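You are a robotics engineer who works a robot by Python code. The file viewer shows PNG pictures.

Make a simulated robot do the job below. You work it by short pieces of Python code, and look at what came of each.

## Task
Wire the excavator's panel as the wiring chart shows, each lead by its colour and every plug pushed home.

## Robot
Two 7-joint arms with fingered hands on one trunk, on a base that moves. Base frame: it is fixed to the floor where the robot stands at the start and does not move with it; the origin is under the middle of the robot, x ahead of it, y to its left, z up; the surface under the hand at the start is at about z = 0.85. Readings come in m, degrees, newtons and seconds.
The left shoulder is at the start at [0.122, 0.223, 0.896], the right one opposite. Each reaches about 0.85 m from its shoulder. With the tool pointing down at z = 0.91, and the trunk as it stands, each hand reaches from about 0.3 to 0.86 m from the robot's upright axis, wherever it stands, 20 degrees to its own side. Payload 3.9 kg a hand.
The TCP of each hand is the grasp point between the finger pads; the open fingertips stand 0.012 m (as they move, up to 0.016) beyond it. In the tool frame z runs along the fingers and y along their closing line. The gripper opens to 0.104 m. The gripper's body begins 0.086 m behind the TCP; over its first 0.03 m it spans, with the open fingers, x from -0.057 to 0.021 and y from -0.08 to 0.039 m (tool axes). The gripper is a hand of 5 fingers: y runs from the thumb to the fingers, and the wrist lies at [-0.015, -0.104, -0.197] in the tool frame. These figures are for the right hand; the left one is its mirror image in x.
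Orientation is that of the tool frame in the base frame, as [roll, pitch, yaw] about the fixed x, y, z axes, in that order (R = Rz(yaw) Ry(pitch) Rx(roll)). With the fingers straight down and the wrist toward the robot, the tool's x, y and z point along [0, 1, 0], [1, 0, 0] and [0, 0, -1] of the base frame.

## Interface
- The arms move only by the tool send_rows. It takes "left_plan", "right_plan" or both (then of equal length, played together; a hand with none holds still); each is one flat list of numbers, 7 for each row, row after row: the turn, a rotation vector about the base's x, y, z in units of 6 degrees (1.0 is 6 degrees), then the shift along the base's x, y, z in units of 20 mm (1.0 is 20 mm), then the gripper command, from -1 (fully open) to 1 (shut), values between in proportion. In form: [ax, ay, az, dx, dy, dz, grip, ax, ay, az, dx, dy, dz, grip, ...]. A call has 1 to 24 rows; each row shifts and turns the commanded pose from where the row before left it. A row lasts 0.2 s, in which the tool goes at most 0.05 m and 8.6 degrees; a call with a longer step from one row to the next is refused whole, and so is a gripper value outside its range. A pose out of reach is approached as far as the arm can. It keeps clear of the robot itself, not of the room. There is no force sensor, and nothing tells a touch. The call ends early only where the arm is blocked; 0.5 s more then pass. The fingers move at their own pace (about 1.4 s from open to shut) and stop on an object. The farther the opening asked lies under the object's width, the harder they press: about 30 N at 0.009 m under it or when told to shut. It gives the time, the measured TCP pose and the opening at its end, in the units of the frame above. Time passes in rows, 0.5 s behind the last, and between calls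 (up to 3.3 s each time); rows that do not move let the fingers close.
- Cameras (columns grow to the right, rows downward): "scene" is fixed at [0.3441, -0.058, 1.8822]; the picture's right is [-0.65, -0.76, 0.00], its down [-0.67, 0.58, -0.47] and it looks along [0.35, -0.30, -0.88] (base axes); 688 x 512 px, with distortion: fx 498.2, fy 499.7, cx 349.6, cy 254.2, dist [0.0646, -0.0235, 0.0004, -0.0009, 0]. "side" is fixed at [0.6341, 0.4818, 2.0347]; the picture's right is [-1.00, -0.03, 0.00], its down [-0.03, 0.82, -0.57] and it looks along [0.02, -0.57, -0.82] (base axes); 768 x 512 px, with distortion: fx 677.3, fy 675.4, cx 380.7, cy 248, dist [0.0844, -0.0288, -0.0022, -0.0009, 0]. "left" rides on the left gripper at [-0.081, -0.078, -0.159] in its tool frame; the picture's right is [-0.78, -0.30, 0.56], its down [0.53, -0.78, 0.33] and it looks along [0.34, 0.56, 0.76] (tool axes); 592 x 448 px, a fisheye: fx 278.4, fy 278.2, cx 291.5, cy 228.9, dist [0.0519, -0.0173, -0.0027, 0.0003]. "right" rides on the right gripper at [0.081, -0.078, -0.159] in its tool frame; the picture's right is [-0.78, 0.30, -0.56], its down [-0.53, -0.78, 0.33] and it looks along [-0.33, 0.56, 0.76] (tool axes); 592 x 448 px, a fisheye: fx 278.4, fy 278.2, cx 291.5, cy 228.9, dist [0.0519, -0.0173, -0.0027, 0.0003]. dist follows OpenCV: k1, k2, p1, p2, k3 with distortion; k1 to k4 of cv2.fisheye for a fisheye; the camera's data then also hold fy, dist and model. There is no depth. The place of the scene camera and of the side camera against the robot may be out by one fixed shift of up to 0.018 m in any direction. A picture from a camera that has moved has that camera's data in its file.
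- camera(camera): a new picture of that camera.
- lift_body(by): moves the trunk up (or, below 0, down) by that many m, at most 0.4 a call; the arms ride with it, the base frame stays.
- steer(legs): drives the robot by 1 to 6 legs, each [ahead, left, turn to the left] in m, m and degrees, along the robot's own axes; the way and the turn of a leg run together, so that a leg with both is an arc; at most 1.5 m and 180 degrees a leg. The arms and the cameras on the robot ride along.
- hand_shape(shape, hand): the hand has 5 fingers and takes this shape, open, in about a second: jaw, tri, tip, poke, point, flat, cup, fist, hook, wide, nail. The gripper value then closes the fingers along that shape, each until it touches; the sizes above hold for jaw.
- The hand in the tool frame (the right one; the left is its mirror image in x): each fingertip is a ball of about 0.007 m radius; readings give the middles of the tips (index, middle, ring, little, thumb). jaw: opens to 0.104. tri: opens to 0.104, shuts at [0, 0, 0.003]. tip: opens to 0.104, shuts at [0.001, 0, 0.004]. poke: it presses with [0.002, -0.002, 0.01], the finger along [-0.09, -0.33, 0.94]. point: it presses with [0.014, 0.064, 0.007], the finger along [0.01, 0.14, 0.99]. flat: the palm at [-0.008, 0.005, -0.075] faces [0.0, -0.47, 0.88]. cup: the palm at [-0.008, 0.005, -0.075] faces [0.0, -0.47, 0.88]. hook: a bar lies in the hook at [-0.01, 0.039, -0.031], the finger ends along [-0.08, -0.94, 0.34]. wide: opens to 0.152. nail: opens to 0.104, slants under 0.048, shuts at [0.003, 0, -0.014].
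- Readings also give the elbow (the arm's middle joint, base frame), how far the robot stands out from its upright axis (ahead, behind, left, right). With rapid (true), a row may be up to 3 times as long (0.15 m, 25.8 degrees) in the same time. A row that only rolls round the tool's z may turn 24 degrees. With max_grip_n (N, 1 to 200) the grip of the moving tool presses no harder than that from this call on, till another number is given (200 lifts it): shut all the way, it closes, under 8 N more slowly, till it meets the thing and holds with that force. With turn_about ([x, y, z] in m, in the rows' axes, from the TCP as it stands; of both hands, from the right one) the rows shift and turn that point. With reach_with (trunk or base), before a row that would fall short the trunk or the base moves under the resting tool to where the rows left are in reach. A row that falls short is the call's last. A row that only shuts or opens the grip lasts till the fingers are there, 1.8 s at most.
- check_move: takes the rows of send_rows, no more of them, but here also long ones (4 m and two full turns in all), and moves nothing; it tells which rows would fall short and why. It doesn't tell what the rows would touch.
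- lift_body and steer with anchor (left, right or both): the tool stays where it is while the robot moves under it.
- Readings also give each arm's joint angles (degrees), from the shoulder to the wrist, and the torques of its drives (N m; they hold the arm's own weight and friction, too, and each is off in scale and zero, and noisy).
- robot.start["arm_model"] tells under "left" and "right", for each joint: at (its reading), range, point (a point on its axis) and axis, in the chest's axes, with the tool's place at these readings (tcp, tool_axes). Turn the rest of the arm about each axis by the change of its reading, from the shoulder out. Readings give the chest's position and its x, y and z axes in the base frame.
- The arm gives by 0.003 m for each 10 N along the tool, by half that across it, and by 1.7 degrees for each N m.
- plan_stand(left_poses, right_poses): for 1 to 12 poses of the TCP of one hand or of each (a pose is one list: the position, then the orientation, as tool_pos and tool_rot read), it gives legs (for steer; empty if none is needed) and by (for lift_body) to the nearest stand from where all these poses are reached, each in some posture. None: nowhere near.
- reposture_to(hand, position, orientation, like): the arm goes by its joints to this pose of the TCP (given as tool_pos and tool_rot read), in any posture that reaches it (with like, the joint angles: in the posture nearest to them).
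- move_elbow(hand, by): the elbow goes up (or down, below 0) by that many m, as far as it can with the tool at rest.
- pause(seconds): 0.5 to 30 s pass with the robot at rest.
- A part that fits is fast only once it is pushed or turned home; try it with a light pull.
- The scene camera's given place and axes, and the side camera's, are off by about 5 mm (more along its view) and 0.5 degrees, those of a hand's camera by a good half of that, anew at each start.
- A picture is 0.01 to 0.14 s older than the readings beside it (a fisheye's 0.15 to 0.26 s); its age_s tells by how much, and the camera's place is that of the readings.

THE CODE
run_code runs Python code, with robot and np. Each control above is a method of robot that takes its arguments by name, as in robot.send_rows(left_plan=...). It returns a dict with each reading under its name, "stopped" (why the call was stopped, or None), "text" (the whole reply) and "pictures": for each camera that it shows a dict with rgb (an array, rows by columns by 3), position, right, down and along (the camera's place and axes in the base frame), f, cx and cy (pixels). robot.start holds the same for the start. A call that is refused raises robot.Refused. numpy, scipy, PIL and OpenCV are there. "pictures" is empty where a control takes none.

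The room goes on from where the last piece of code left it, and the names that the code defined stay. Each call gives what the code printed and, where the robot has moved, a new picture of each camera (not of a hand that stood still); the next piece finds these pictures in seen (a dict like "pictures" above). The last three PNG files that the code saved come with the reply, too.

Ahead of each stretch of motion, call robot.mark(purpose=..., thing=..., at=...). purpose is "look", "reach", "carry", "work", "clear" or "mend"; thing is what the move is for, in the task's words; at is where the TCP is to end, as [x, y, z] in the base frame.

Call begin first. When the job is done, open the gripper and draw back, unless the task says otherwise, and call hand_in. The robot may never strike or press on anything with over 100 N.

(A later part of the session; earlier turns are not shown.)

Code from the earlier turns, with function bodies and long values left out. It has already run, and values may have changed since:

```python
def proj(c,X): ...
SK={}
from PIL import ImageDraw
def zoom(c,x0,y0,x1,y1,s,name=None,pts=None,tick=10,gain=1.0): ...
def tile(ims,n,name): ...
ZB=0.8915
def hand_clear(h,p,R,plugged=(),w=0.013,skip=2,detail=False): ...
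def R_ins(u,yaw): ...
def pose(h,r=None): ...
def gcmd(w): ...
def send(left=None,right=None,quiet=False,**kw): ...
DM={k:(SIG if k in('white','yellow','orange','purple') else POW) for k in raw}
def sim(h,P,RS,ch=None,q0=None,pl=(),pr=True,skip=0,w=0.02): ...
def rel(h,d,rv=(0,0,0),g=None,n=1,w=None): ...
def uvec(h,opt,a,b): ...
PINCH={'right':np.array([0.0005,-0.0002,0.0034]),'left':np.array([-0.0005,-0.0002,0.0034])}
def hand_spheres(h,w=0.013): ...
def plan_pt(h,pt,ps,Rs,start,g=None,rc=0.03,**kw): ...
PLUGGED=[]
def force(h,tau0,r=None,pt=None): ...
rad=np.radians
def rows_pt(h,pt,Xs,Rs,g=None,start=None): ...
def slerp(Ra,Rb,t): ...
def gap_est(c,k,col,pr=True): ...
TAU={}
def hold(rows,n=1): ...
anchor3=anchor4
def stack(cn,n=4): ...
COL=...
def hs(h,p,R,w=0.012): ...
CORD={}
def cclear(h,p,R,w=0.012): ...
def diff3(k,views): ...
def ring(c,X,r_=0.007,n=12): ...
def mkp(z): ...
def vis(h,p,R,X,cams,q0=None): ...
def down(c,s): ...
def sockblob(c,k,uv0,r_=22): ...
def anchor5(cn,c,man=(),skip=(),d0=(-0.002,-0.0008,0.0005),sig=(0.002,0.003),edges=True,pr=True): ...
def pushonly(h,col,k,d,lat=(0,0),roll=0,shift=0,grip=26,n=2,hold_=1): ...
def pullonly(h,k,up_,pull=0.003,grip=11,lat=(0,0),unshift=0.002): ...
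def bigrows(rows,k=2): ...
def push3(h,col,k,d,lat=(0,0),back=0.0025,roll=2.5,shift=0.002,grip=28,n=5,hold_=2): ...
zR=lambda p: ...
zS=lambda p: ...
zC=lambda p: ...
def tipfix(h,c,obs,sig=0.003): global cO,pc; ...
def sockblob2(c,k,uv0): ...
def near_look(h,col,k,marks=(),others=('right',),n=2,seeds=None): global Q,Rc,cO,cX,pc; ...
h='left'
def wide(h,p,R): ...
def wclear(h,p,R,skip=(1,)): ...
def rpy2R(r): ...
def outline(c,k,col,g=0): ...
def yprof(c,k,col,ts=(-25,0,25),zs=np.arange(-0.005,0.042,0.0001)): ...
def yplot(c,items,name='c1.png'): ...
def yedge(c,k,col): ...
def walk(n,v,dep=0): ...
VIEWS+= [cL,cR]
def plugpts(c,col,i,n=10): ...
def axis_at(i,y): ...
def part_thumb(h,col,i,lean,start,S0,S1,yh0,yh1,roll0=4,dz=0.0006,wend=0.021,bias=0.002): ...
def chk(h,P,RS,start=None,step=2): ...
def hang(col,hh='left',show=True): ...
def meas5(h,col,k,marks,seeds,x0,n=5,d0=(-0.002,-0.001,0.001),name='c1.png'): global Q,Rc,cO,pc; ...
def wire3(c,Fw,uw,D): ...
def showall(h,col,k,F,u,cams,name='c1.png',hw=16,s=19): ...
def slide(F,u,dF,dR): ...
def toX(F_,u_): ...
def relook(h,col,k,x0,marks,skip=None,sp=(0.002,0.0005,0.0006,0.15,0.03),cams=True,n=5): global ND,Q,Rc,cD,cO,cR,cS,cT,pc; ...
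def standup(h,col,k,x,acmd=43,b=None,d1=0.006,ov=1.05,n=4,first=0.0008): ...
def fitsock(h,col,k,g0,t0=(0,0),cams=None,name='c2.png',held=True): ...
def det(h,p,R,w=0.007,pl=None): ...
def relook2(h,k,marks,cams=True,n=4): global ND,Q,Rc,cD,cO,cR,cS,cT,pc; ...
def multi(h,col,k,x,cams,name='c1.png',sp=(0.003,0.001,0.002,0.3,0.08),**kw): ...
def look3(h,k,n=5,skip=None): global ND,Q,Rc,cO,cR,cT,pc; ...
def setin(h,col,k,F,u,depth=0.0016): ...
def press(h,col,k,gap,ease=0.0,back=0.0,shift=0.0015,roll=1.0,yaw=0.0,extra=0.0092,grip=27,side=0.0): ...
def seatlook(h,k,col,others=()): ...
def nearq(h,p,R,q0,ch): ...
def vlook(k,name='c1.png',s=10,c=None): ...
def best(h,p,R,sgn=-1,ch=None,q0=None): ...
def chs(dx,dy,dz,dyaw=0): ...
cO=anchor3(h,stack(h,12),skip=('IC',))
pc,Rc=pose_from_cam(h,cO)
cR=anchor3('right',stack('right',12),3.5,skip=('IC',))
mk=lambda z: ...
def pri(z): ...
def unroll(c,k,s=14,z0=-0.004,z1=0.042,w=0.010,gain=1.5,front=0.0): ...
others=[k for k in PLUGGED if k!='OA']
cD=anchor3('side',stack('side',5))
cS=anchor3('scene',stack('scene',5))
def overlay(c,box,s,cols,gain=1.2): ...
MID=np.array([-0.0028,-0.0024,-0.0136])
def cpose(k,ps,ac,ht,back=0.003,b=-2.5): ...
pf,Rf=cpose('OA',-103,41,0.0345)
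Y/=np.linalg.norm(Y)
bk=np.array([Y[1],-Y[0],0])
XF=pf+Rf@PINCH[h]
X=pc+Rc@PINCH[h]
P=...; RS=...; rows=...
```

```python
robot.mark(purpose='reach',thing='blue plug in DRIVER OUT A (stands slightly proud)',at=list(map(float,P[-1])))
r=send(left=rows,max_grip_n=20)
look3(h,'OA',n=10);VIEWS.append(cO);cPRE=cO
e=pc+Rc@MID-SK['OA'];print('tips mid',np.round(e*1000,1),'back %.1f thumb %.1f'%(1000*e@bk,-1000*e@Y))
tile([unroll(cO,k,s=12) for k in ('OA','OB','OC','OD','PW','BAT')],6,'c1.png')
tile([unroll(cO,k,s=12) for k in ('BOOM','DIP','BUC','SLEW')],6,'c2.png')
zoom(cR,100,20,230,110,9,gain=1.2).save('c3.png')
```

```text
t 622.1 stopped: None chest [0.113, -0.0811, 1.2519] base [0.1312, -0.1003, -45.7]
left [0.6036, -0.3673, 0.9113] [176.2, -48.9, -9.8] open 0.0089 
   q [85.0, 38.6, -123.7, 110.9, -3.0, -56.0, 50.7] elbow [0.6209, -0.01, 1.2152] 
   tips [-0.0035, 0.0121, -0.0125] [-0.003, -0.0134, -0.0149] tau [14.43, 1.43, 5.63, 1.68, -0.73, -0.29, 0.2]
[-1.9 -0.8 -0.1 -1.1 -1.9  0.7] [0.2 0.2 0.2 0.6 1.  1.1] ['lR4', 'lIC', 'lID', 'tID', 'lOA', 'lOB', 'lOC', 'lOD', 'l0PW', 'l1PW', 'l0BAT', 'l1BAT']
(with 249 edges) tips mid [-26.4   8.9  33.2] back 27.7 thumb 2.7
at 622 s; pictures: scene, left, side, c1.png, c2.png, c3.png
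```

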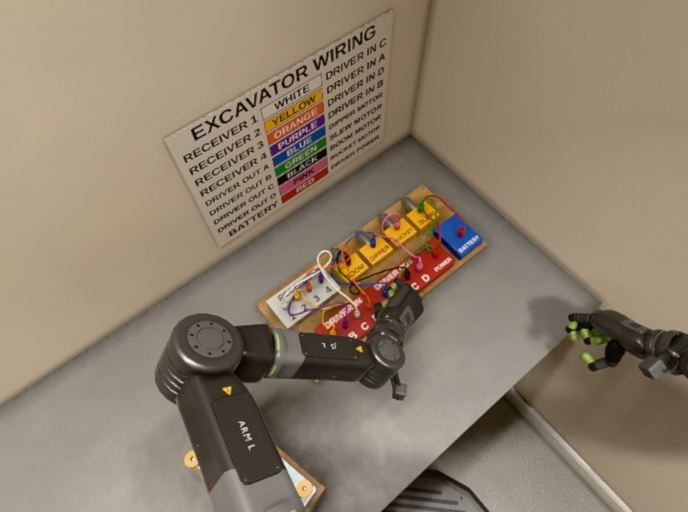

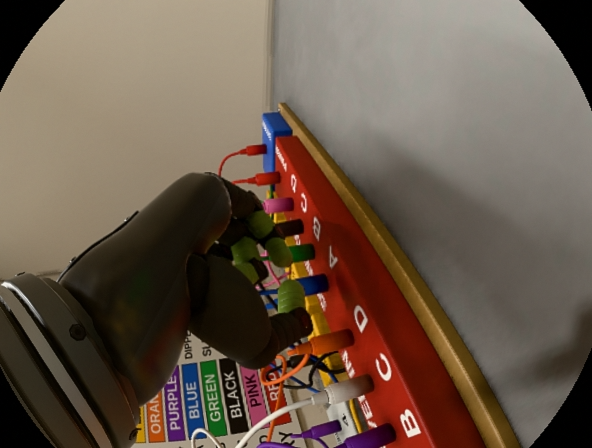

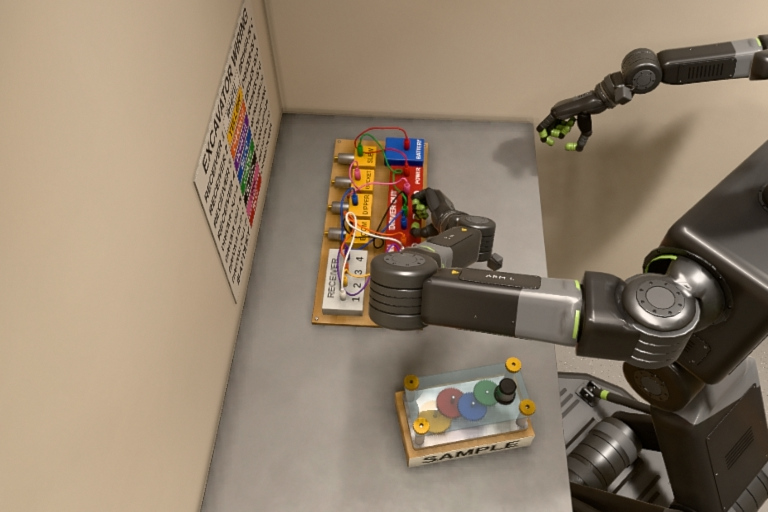

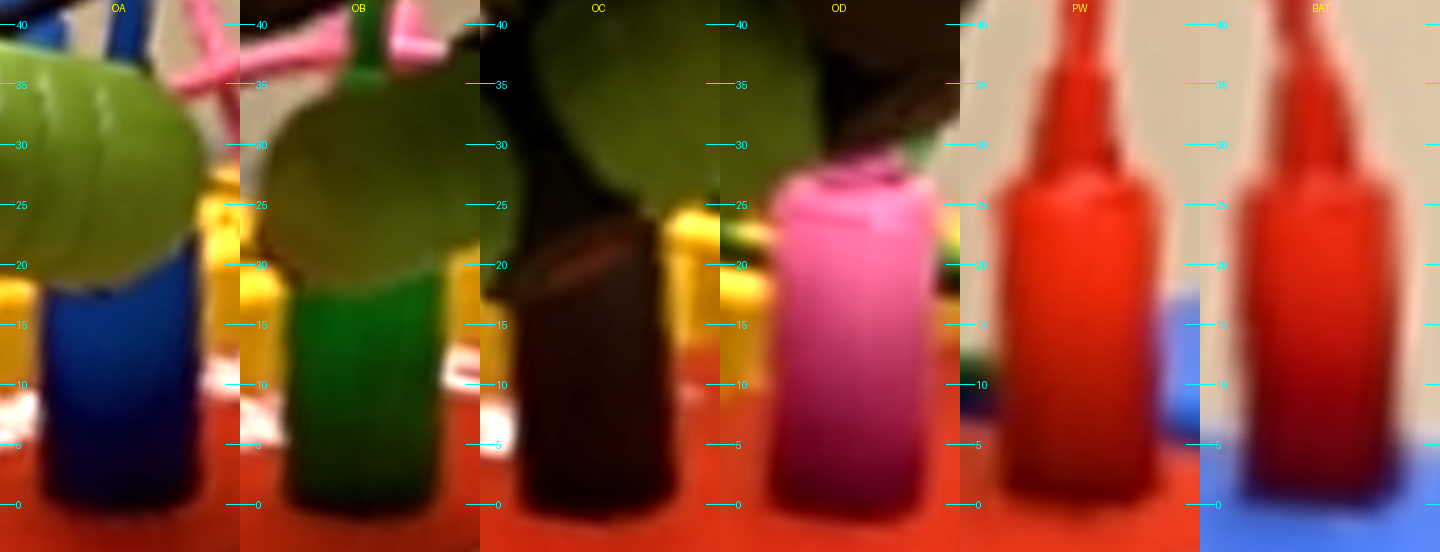

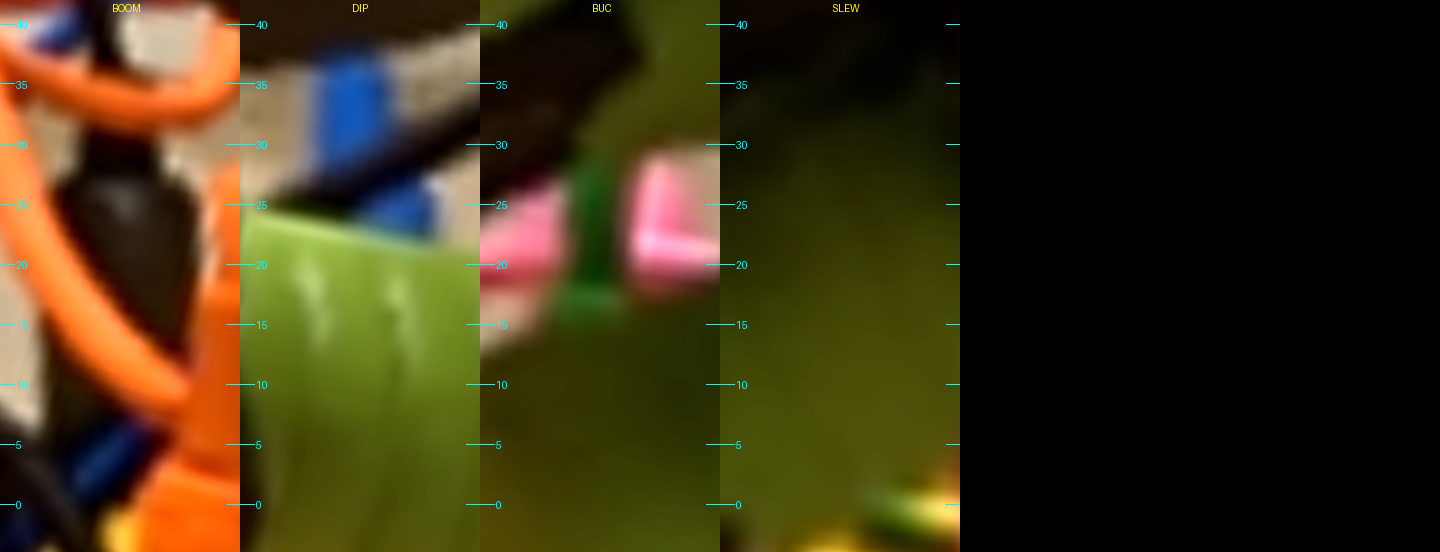

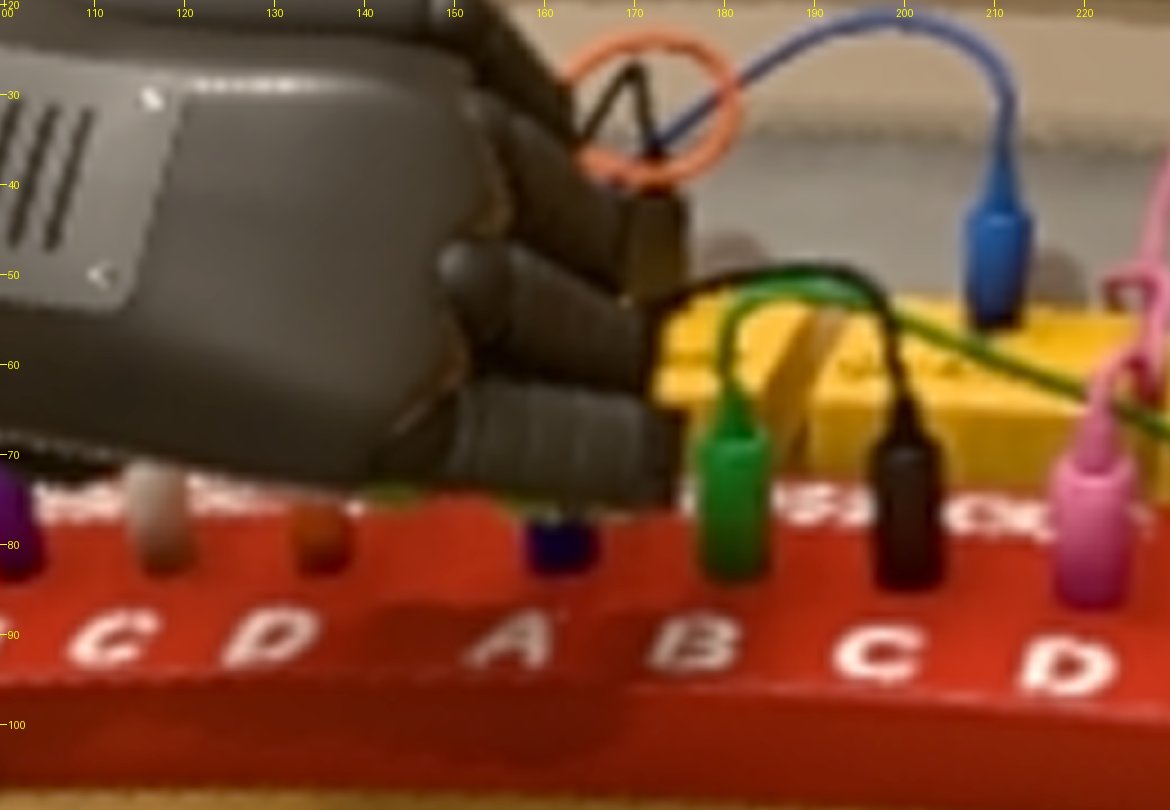

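```python
S=SK['OA'];Xs=[S+bk*b_-Y*0.001+[0,0,z_] for b_,z_ in((0.021,0.0348),(0.011,0.035),(0.005,0.0348),(0.003,0.0338))]
rows,P,RS=rows_pt(h,MID,Xs,[Rf]*4,start=(pc,Rc),g=gcmd(0.0125));print(np.round(rows,2))
robot.mark(purpose='reach',thing='blue plug in DRIVER OUT A: its collar',at=list(map(float,P[-1])))
r=send(left=rows,quiet=True);print(r['left_opening']);TAU[h]=np.array(r['left_joint torques'])
look3(h,'OA',n=6);vlook('OA')
e=pc+Rc@MID-SK['OA'];print('tips mid',np.round(e*1000,1),'back %.1f thumb %.1f'%(1000*e@bk,-1000*e@Y))
cD=anchor3('side',stack('side',3));zoom(cD,380,185,440,250,12,gain=1.3).save('c2.png')
```

```text
[[ 0.03 -0.   -0.05  0.31 -0.16  0.08  0.76]
 [ 0.    0.    0.    0.49 -0.11  0.01  0.76]
 [ 0.    0.    0.    0.29 -0.07 -0.01  0.76]
 [ 0.    0.    0.    0.1  -0.02 -0.05  0.76]]
0.0115
[-2.6 -0.7 -0.9  0.  -0.4 -1. ] [0.2 0.2 0.2 0.6 1.  1. ] ['lR4', 'lIC', 'lID', 'tID', 'lOA', 'lOB', 'lOC', 'lOD', 'l0PW', 'l1PW', 'l0BAT', 'l1BAT']
(with 252 edges) tips mid [-3.6  1.8 33.9] back 4.0 thumb 0.9
at 623 s; pictures: scene, left, side, c1.png, c2.png
```

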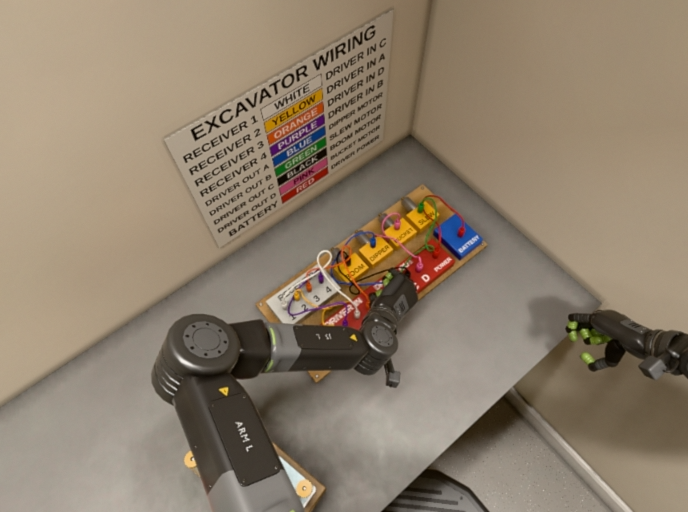

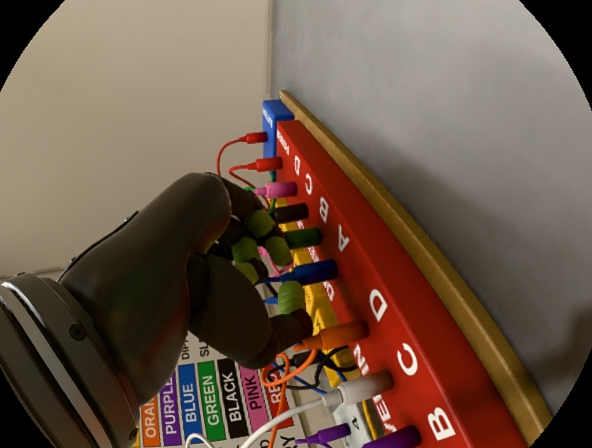

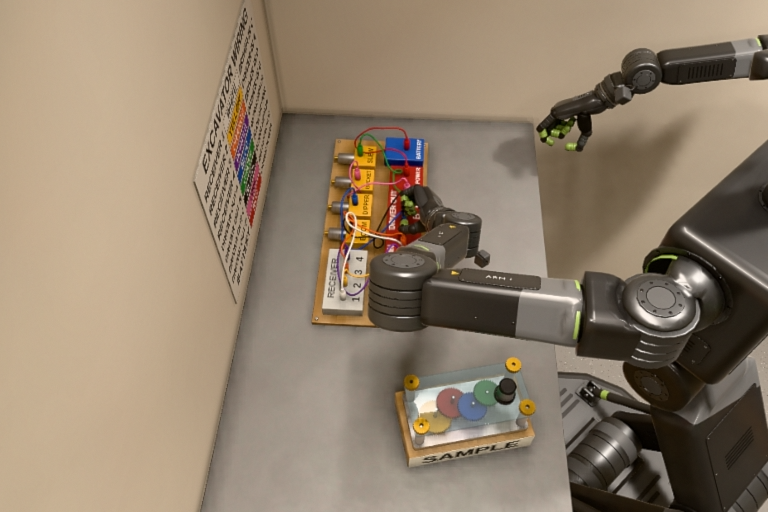

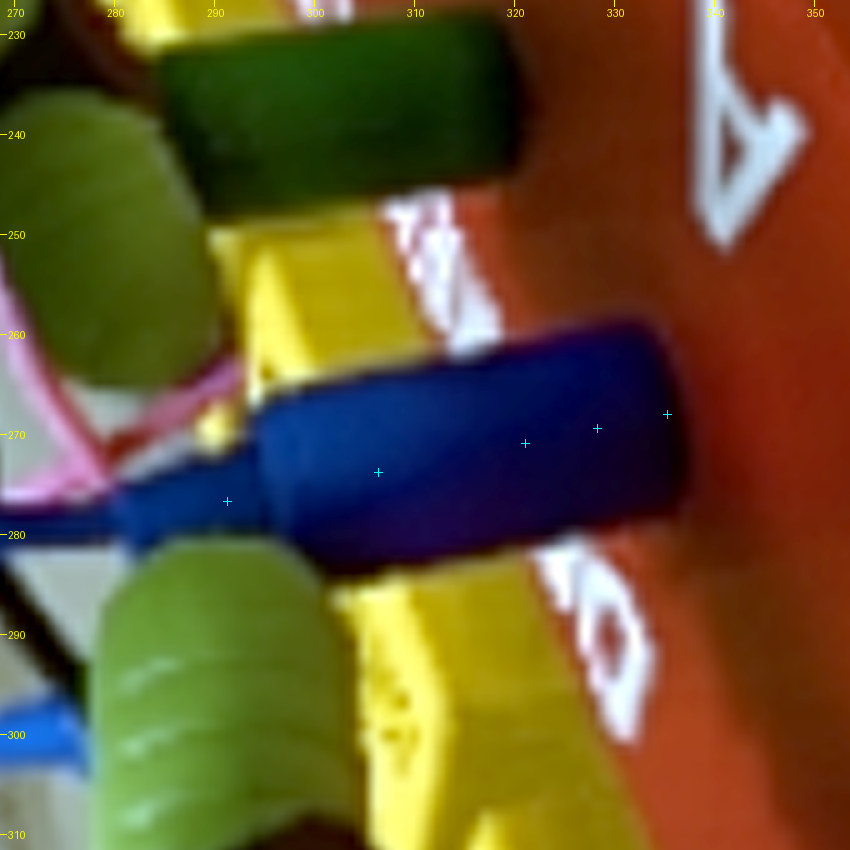

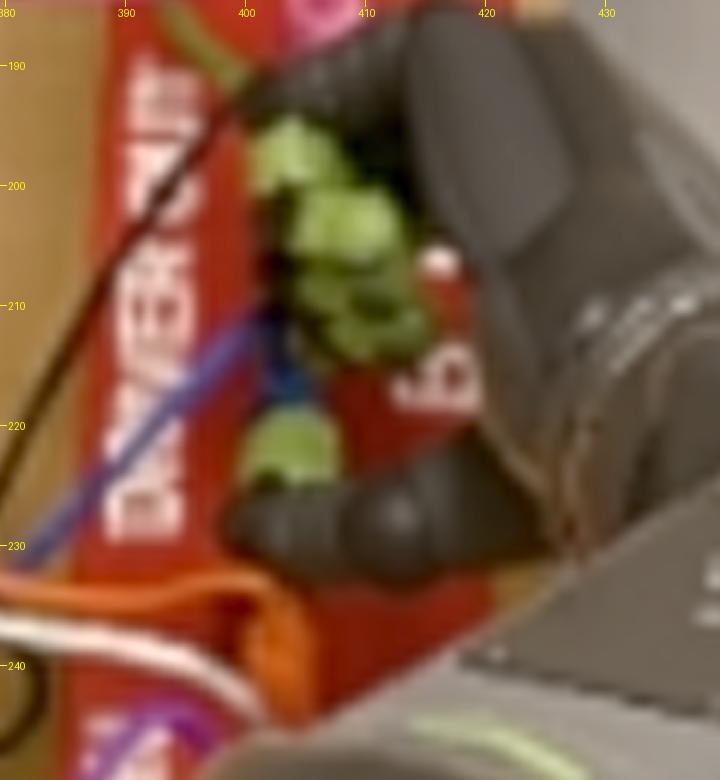

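```python
cPRE=cO;print('before',yedge(cO,'OA','blue'),end=' ');gap_est(cO,'OA','blue')
r=send(left=rel(h,[0,0,0],g=1,n=1),max_grip_n=20,quiet=True);print(r['left_opening'],r['left_fingertips'][0],r['left_fingertips'][4])
push3(h,'blue','OA',0.0105,back=0.0,roll=1,shift=0.001,grip=27,n=4)
look3(h,'OA',n=10);vlook('OA')
e=pc+Rc@MID-SK['OA'];print('tips mid',np.round(e*1000,1),'back %.1f thumb %.1f'%(1000*e@bk,-1000*e@Y))
print('after',yedge(cO,'OA','blue'),end=' ');gap_est(cO,'OA','blue')
tile([unroll(c,k,s=14) for k in ('OA','OB','ID') for c in (cPRE,cO)],6,'c2.png')
```

```text
before (np.float64(1.3), np.float64(31.3)) edges at [(np.float64(1.3), 56), (np.float64(0.0), 30), (np.float64(2.5), 29)]
0.0028 [-0.0042, 0.0072, -0.0139] [-0.0027, -0.0102, -0.0159]
force [-2.4  2.1 19.6] opening 0.0023 tips [-0.0042, 0.0072, -0.0139] [-0.002, -0.01, -0.0159] None moved [-3.1  0.  -2.3]
[-1.8  0.3 -0.2  0.5 -1.3  1.2] [0.2 0.2 0.2 0.7 1.  1.1] ['lR4', 'lIC', 'lID', 'tID', 'lOA', 'lOB', 'lOC', 'lOD', 'l0PW', 'l1PW', 'l1BAT']
(with 245 edges) tips mid [-5.   0.7 34.1] back 5.0 thumb -0.4
after (np.float64(1.2), np.float64(29.7)) edges at [(np.float64(1.2), 59), (np.float64(-0.2), 20), (np.float64(-1.6), 14)]
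at 626 s; pictures: scene, left, side, c1.png, c2.png
```

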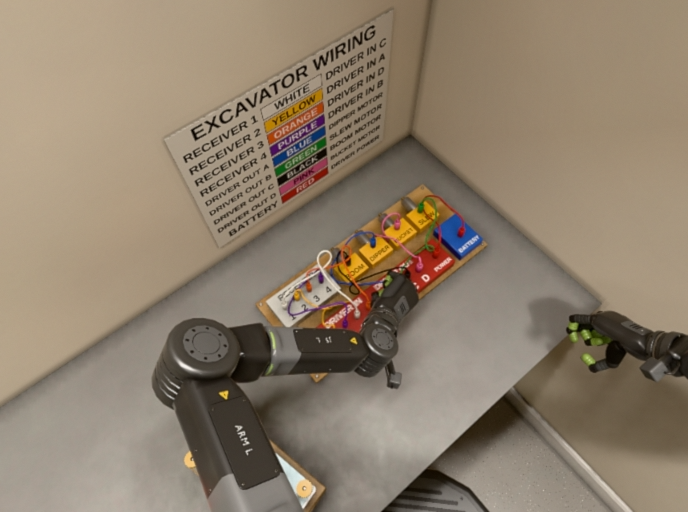

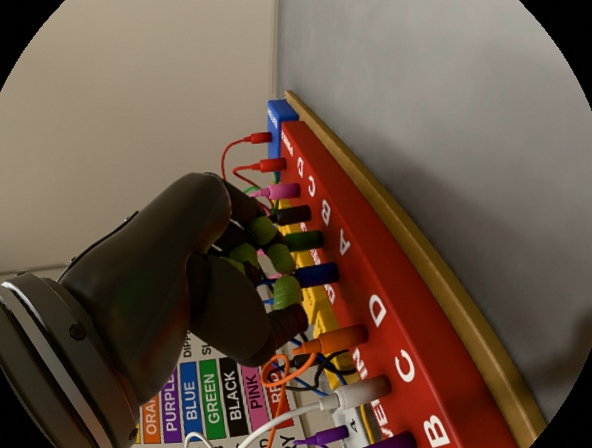

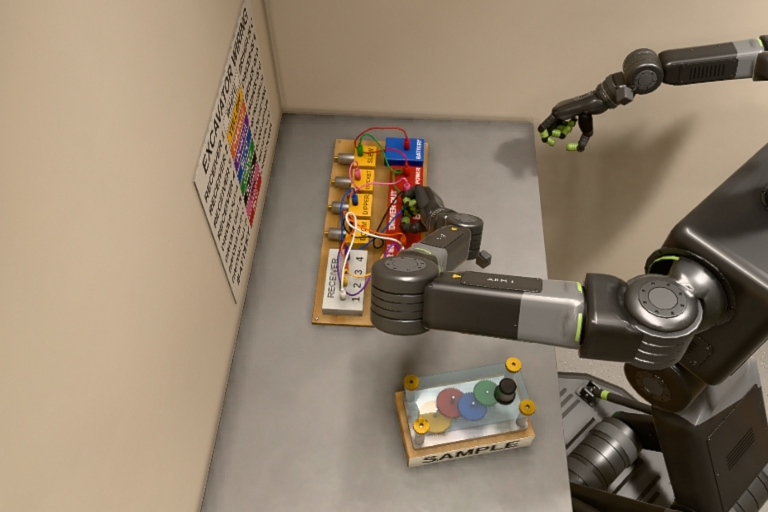

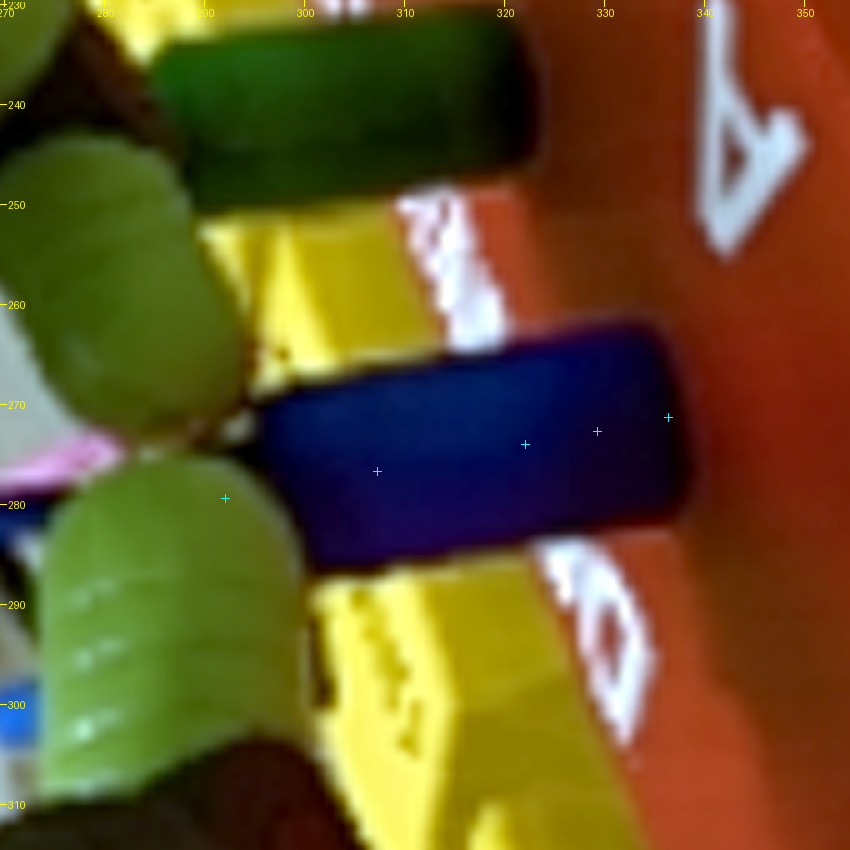

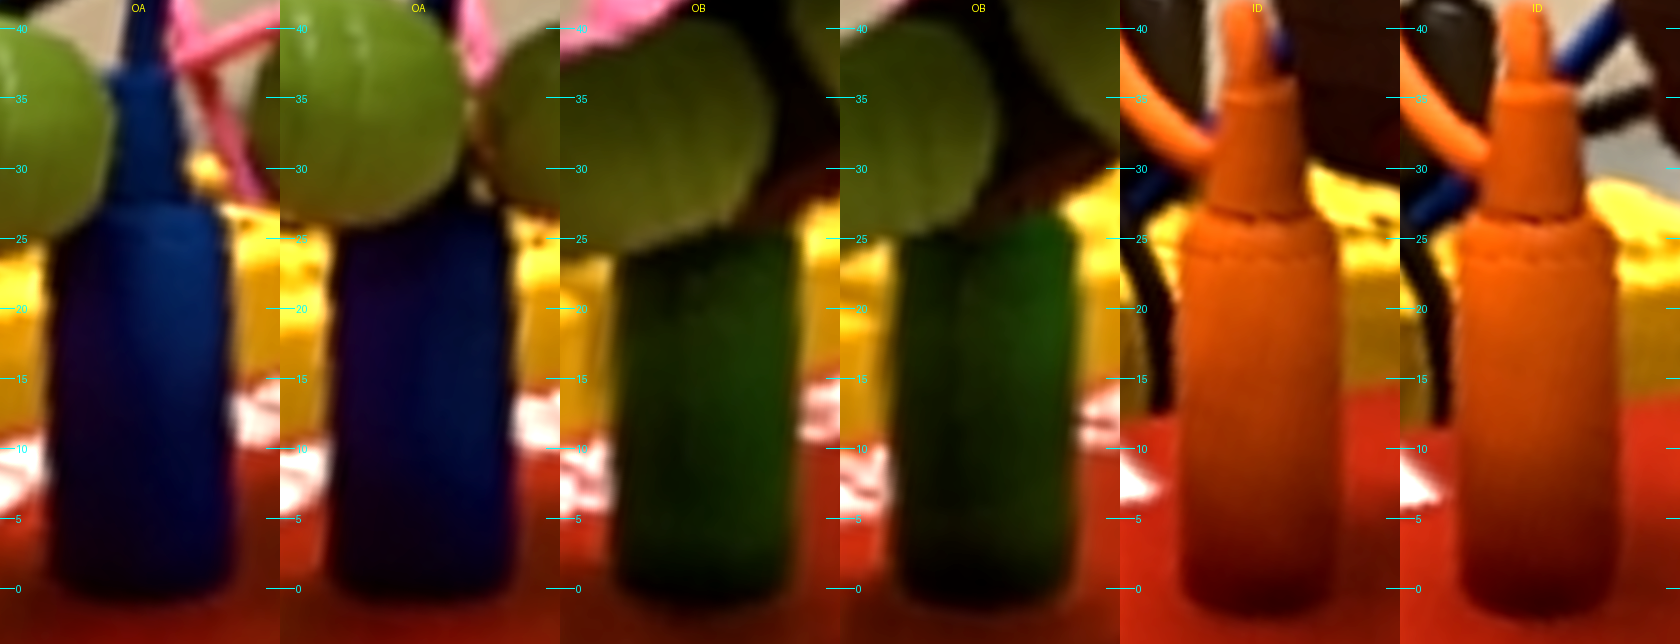

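```python
cMID=cO
robot.mark(purpose='work',thing='blue plug: push home in DRIVER OUT A',at=list(map(float,pose(h)[0]+[0,0,-0.001])))
r=send(left=hold(rel(h,np.array([0,0,-0.0042])-bk*0.001,n=2)),max_grip_n=30,quiet=True);print(force(h,TAU[h])[0],r['left_opening'],r['stopped'])
look3(h,'OA',n=10);vlook('OA')
e=pc+Rc@MID-SK['OA'];print('tips mid',np.round(e*1000,1),'back %.1f thumb %.1f'%(1000*e@bk,-1000*e@Y))
print('after',yedge(cO,'OA','blue'),end=' ');gap_est(cO,'OA','blue')
tile([unroll(c,k,s=14,gain=2) for k in ('OA','OB') for c in (cPRE,cMID,cO)],6,'c2.png')
```

```text
[-8.3  7.1 12.2] 0.0001 None
[-1.9 -0.6  0.3  1.2  3.9  2.7] [0.2 0.3 0.2 0.7 1.  1.3] ['lR4', 'lIC', 'lID', 'tID', 'lOA', 'lOB', 'lOC', 'lOD', 'l0PW', 'l1PW', 'l1BAT']
(with 249 edges) tips mid [-6.8  3.3 25.1] back 7.4 thumb 1.6
after (np.float64(2.6), np.float64(23.0)) edges at [(np.float64(2.5), 46), (np.float64(3.4), 26), (np.float64(10.0), 25)]
at 627 s; pictures: scene, left, side, c1.png, c2.png
```

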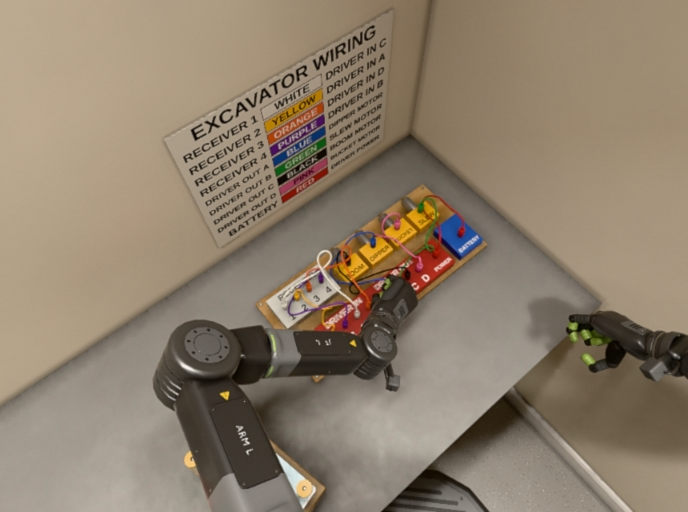

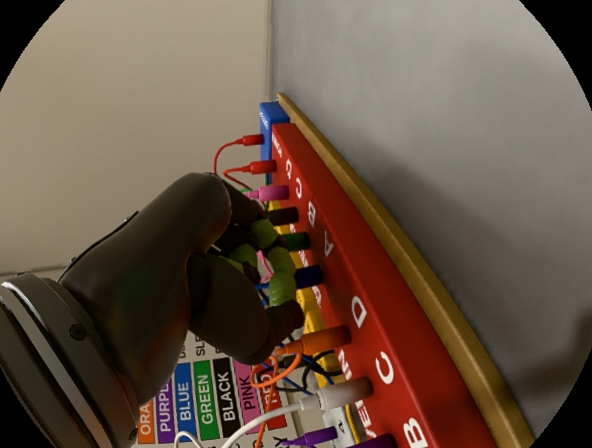

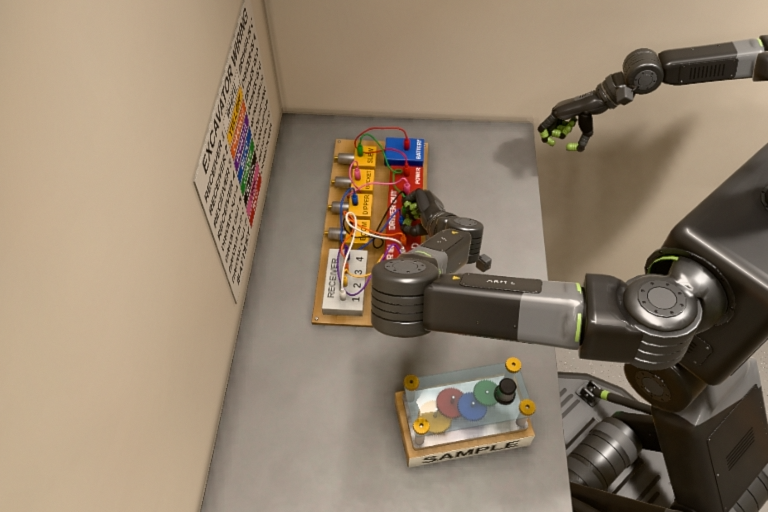

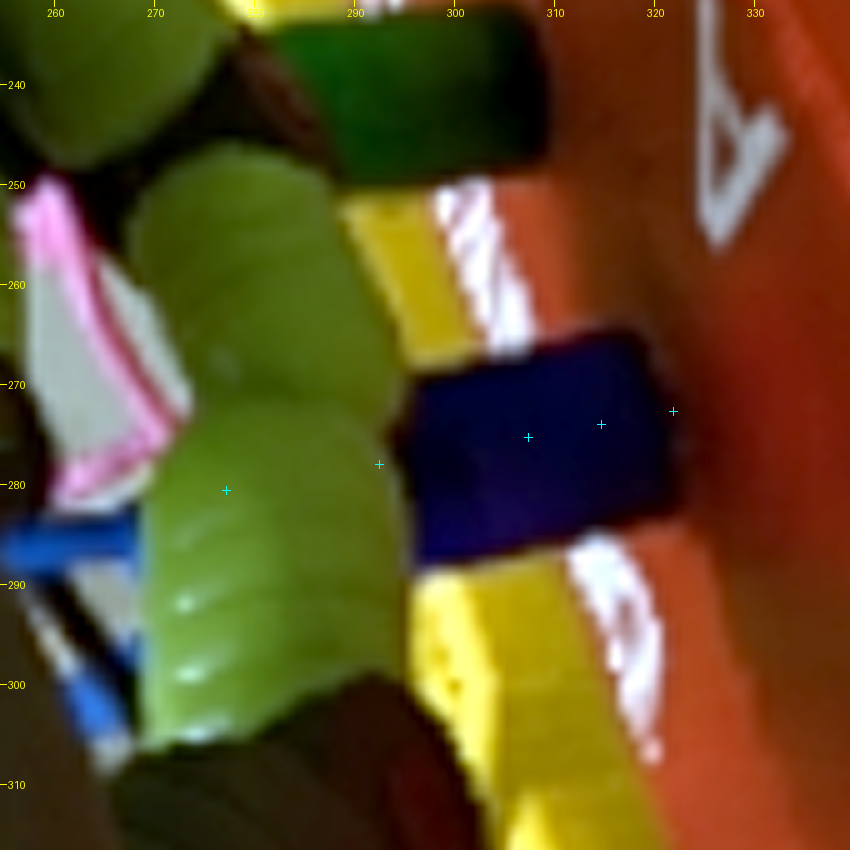

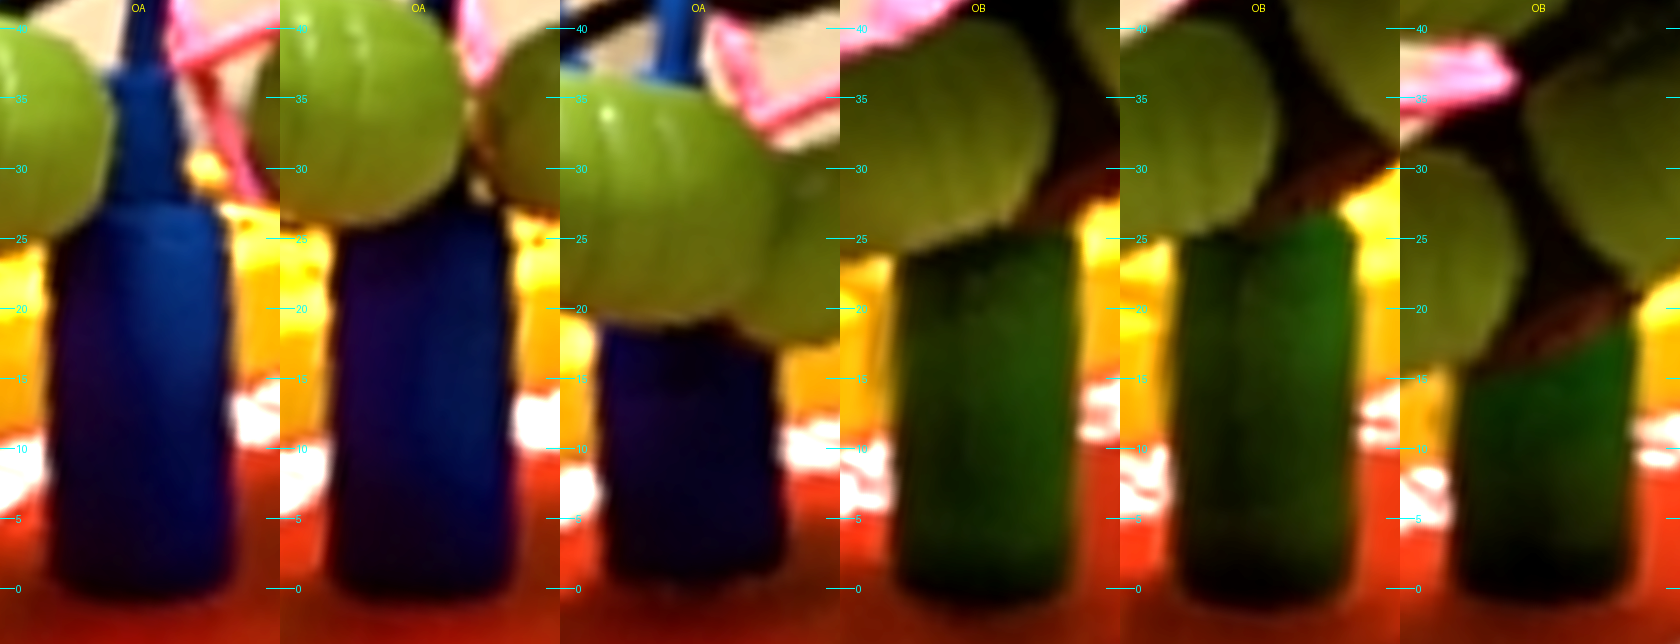

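```python
rows=np.r_[rel(h,bk*0.008+[0,0,0.004],g=1),rel(h,bk*0.003+[0,0,0.003],g=gcmd(0.006)),rel(h,[0,0,0.009],g=gcmd(0.0125))]
robot.mark(purpose='mend',thing='blue plug in DRIVER OUT A: take the side load off',at=list(map(float,pose(h)[0]+bk*0.007+[0,0,0.01])))
r=send(left=hold(rows),max_grip_n=20,quiet=True);print(force(h,TAU[h])[0],r['left_opening'],r['stopped'])
look3(h,'OA',n=10);vlook('OA')
e=pc+Rc@MID-SK['OA'];print('tips mid',np.round(e*1000,1),'back %.1f thumb %.1f'%(1000*e@bk,-1000*e@Y))
print('after',yedge(cO,'OA','blue'),end=' ');gap_est(cO,'OA','blue')
tile([unroll(c,k,s=14,gain=2) for k in ('OA','OB','ID') for c in (cPRE,cO)],6,'c2.png')
tile([unroll(cR,k,s=14,gain=1.3) for k in ('OA','OB','OC')],6,'c3.png')
```

```text
[ 0.7 -0.3 -0.6] 0.013 None
[-1.4 -1.  -0.8  0.7 -0.8  0.4] [0.2 0.2 0.2 0.6 1.  1.1] ['lR4', 'lIC', 'lID', 'tID', 'lOA', 'lOB', 'lOC', 'lOD', 'l0PW', 'l1PW', 'l1BAT']
(with 258 edges) tips mid [-12.1   5.   34.1] back 12.9 thumb 2.2
after (np.float64(1.9), np.float64(31.3)) edges at [(np.float64(2.0), 41), (np.float64(0.5), 26), (np.float64(-2.0), 17)]
at 628 s; pictures: scene, left, side, c1.png, c2.png, c3.png
```

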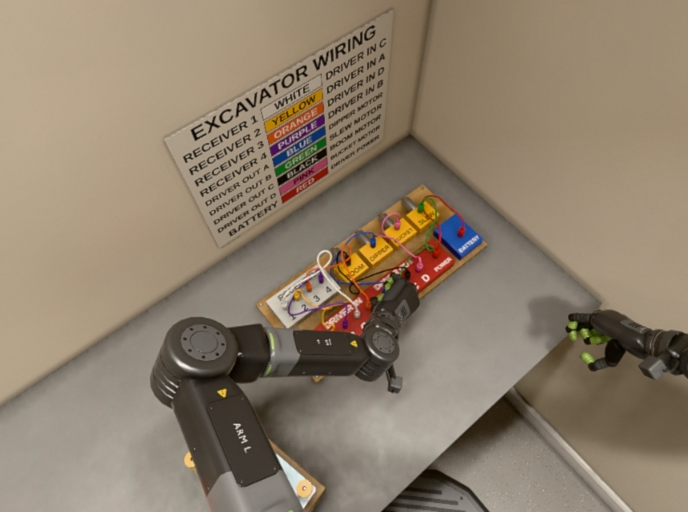

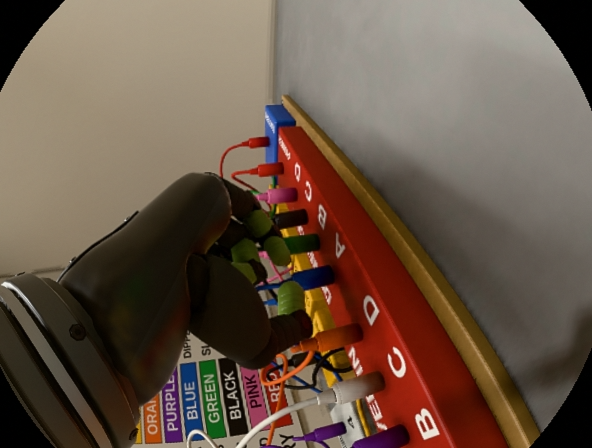

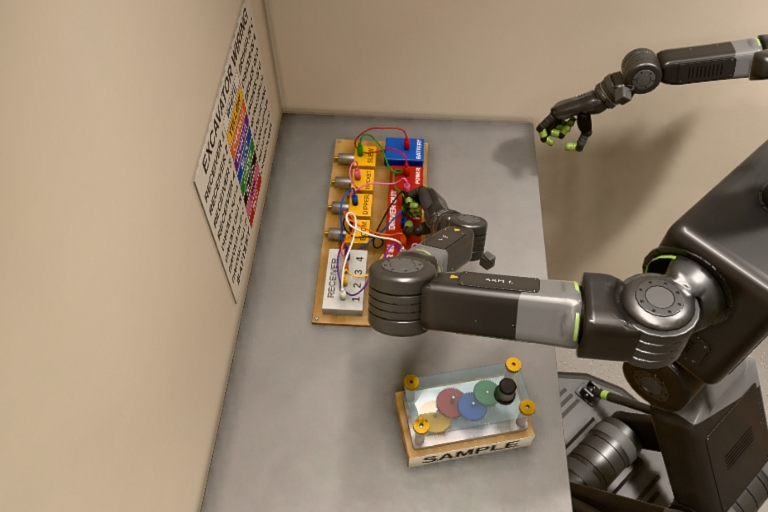

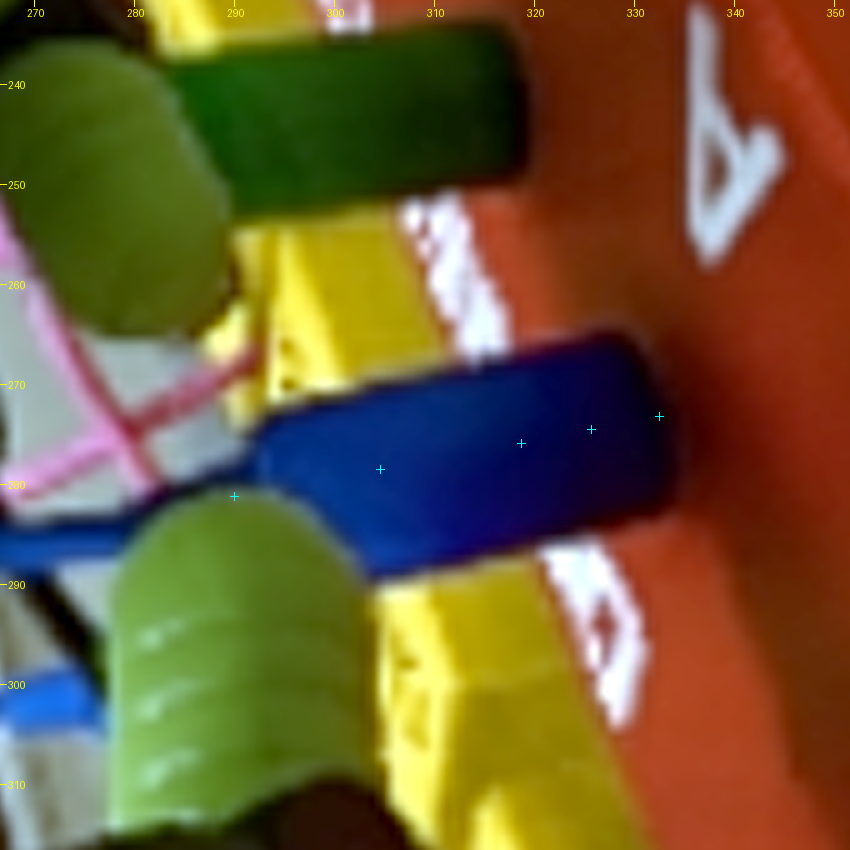

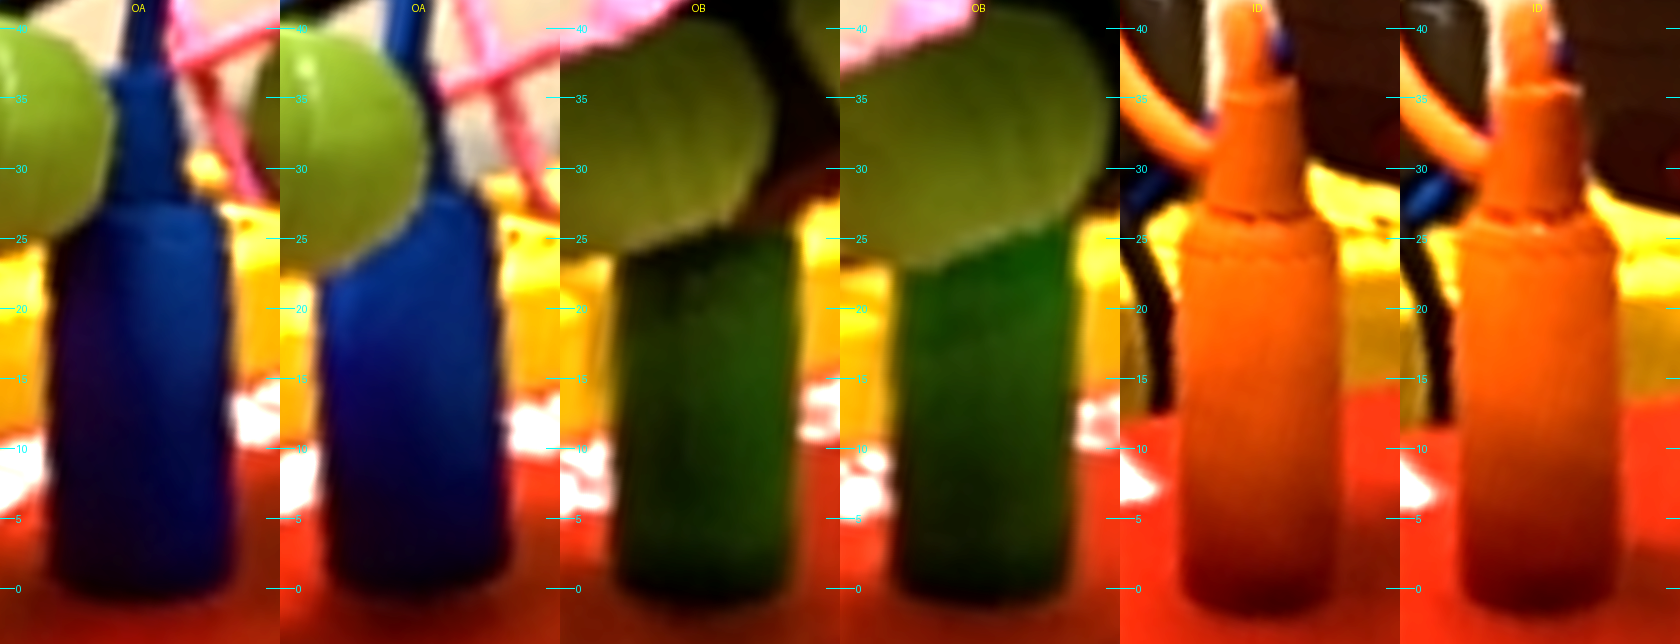

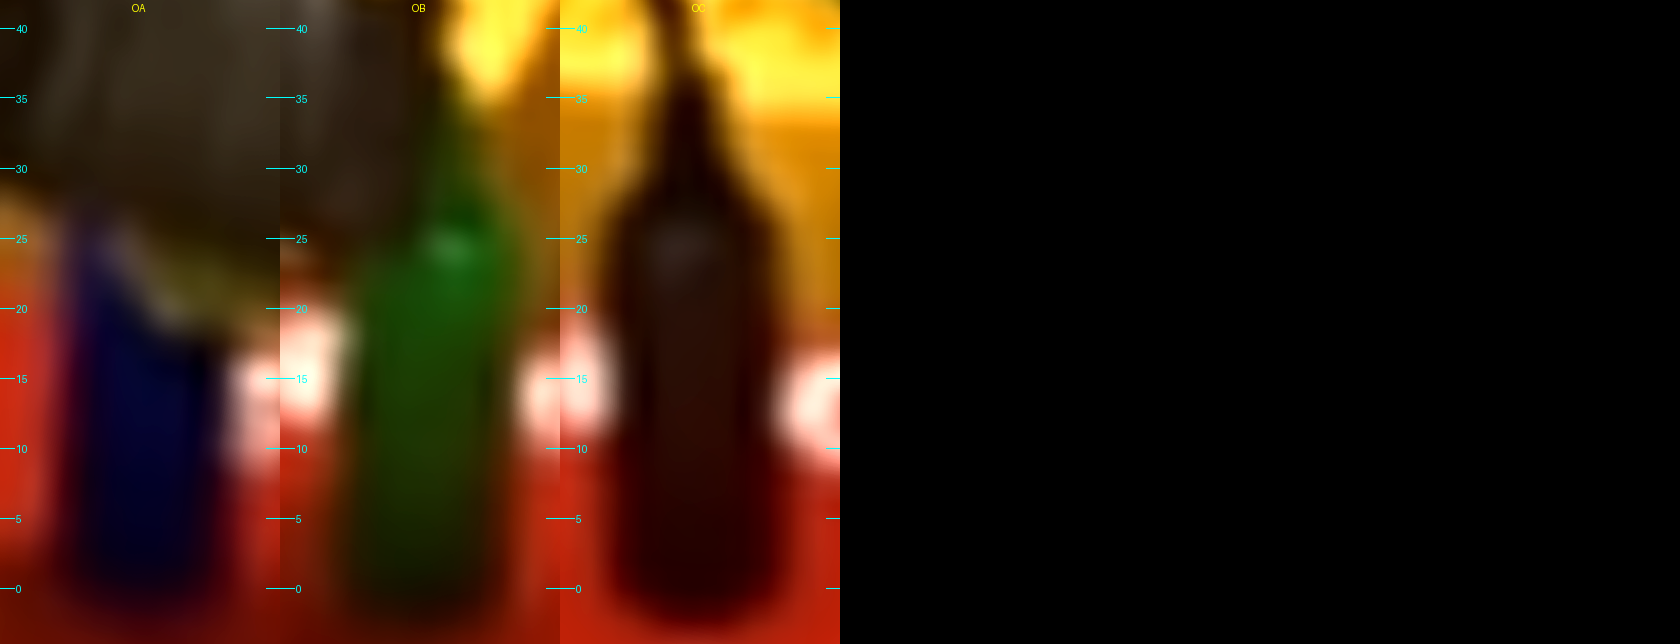

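```python
cD=anchor3('side',stack('side',8));cS=anchor3('scene',stack('scene',8))
B=hs(h,pc,Rc,0.013)
def showsph(c,box,s,idx=(0,1,2,3,6,7),gain=1.6):
    im=zoom(c,*box,s,gain=gain);d=ImageDraw.Draw(im)
    def dots(ps,cl):
        for p in ps: X_=(p[0]-box[0]+.5)*s;Y_=(p[1]-box[1]+.5)*s;d.ellipse([X_-1.2,Y_-1.2,X_+1.2,Y_+1.2],fill=cl)
    for i in idx: dots(ring(c,B[i,:3],B[i,3],40),(255,0,255))
    for k in ('ID','OA','OB'):
        dots(proj(c,[SK[k]+[DM[COL[k]]['R']*np.cos(t),DM[COL[k]]['R']*np.sin(t),0.0253] for t in np.linspace(0,6.28,30)]),(0,255,255))
    return im
tile([showsph(cD,(390,195,430,248),16),showsph(cO,(250,205,345,370),5)],2,'c1.png')
for ps in (-100,-104,-108,-112):
  for ac in (30,41):
    for ht in (0.021,):
      pf,Rf2=cpose('OA',ps,ac,ht,back=0.003)
      Bq=hs(h,pf+[0,0,0],Rf2,0.0155)
      f=lambda i,k:1000*(np.linalg.norm((Bq[i,:3]-SK[k])[:2])-Bq[i,3]-DM[COL[k]]['R'])
      print(ps,ac,'thumb6-ID %.1f (z %.0f) thumb7-ID %.1f index2-OB %.1f'%(f(6,'ID'),1000*(Bq[6,2]-ZB),f(7,'ID'),f(2,'OB')))
```

```text
-100 30 thumb6-ID -3.3 (z 25) thumb7-ID 7.5 index2-OB 0.6
-100 41 thumb6-ID -3.4 (z 26) thumb7-ID 3.4 index2-OB -0.3
-104 30 thumb6-ID -3.8 (z 25) thumb7-ID 4.3 index2-OB 2.8
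-104 41 thumb6-ID -3.7 (z 26) thumb7-ID 0.2 index2-OB 1.9
-108 30 thumb6-ID -3.8 (z 25) thumb7-ID 1.1 index2-OB 5.0
-108 41 thumb6-ID -3.3 (z 26) thumb7-ID -3.0 index2-OB 4.1
-112 30 thumb6-ID -3.0 (z 25) thumb7-ID -2.1 index2-OB 7.2
-112 41 thumb6-ID -2.3 (z 26) thumb7-ID -6.2 index2-OB 6.3
at 628 s; pictures: c1.png
```

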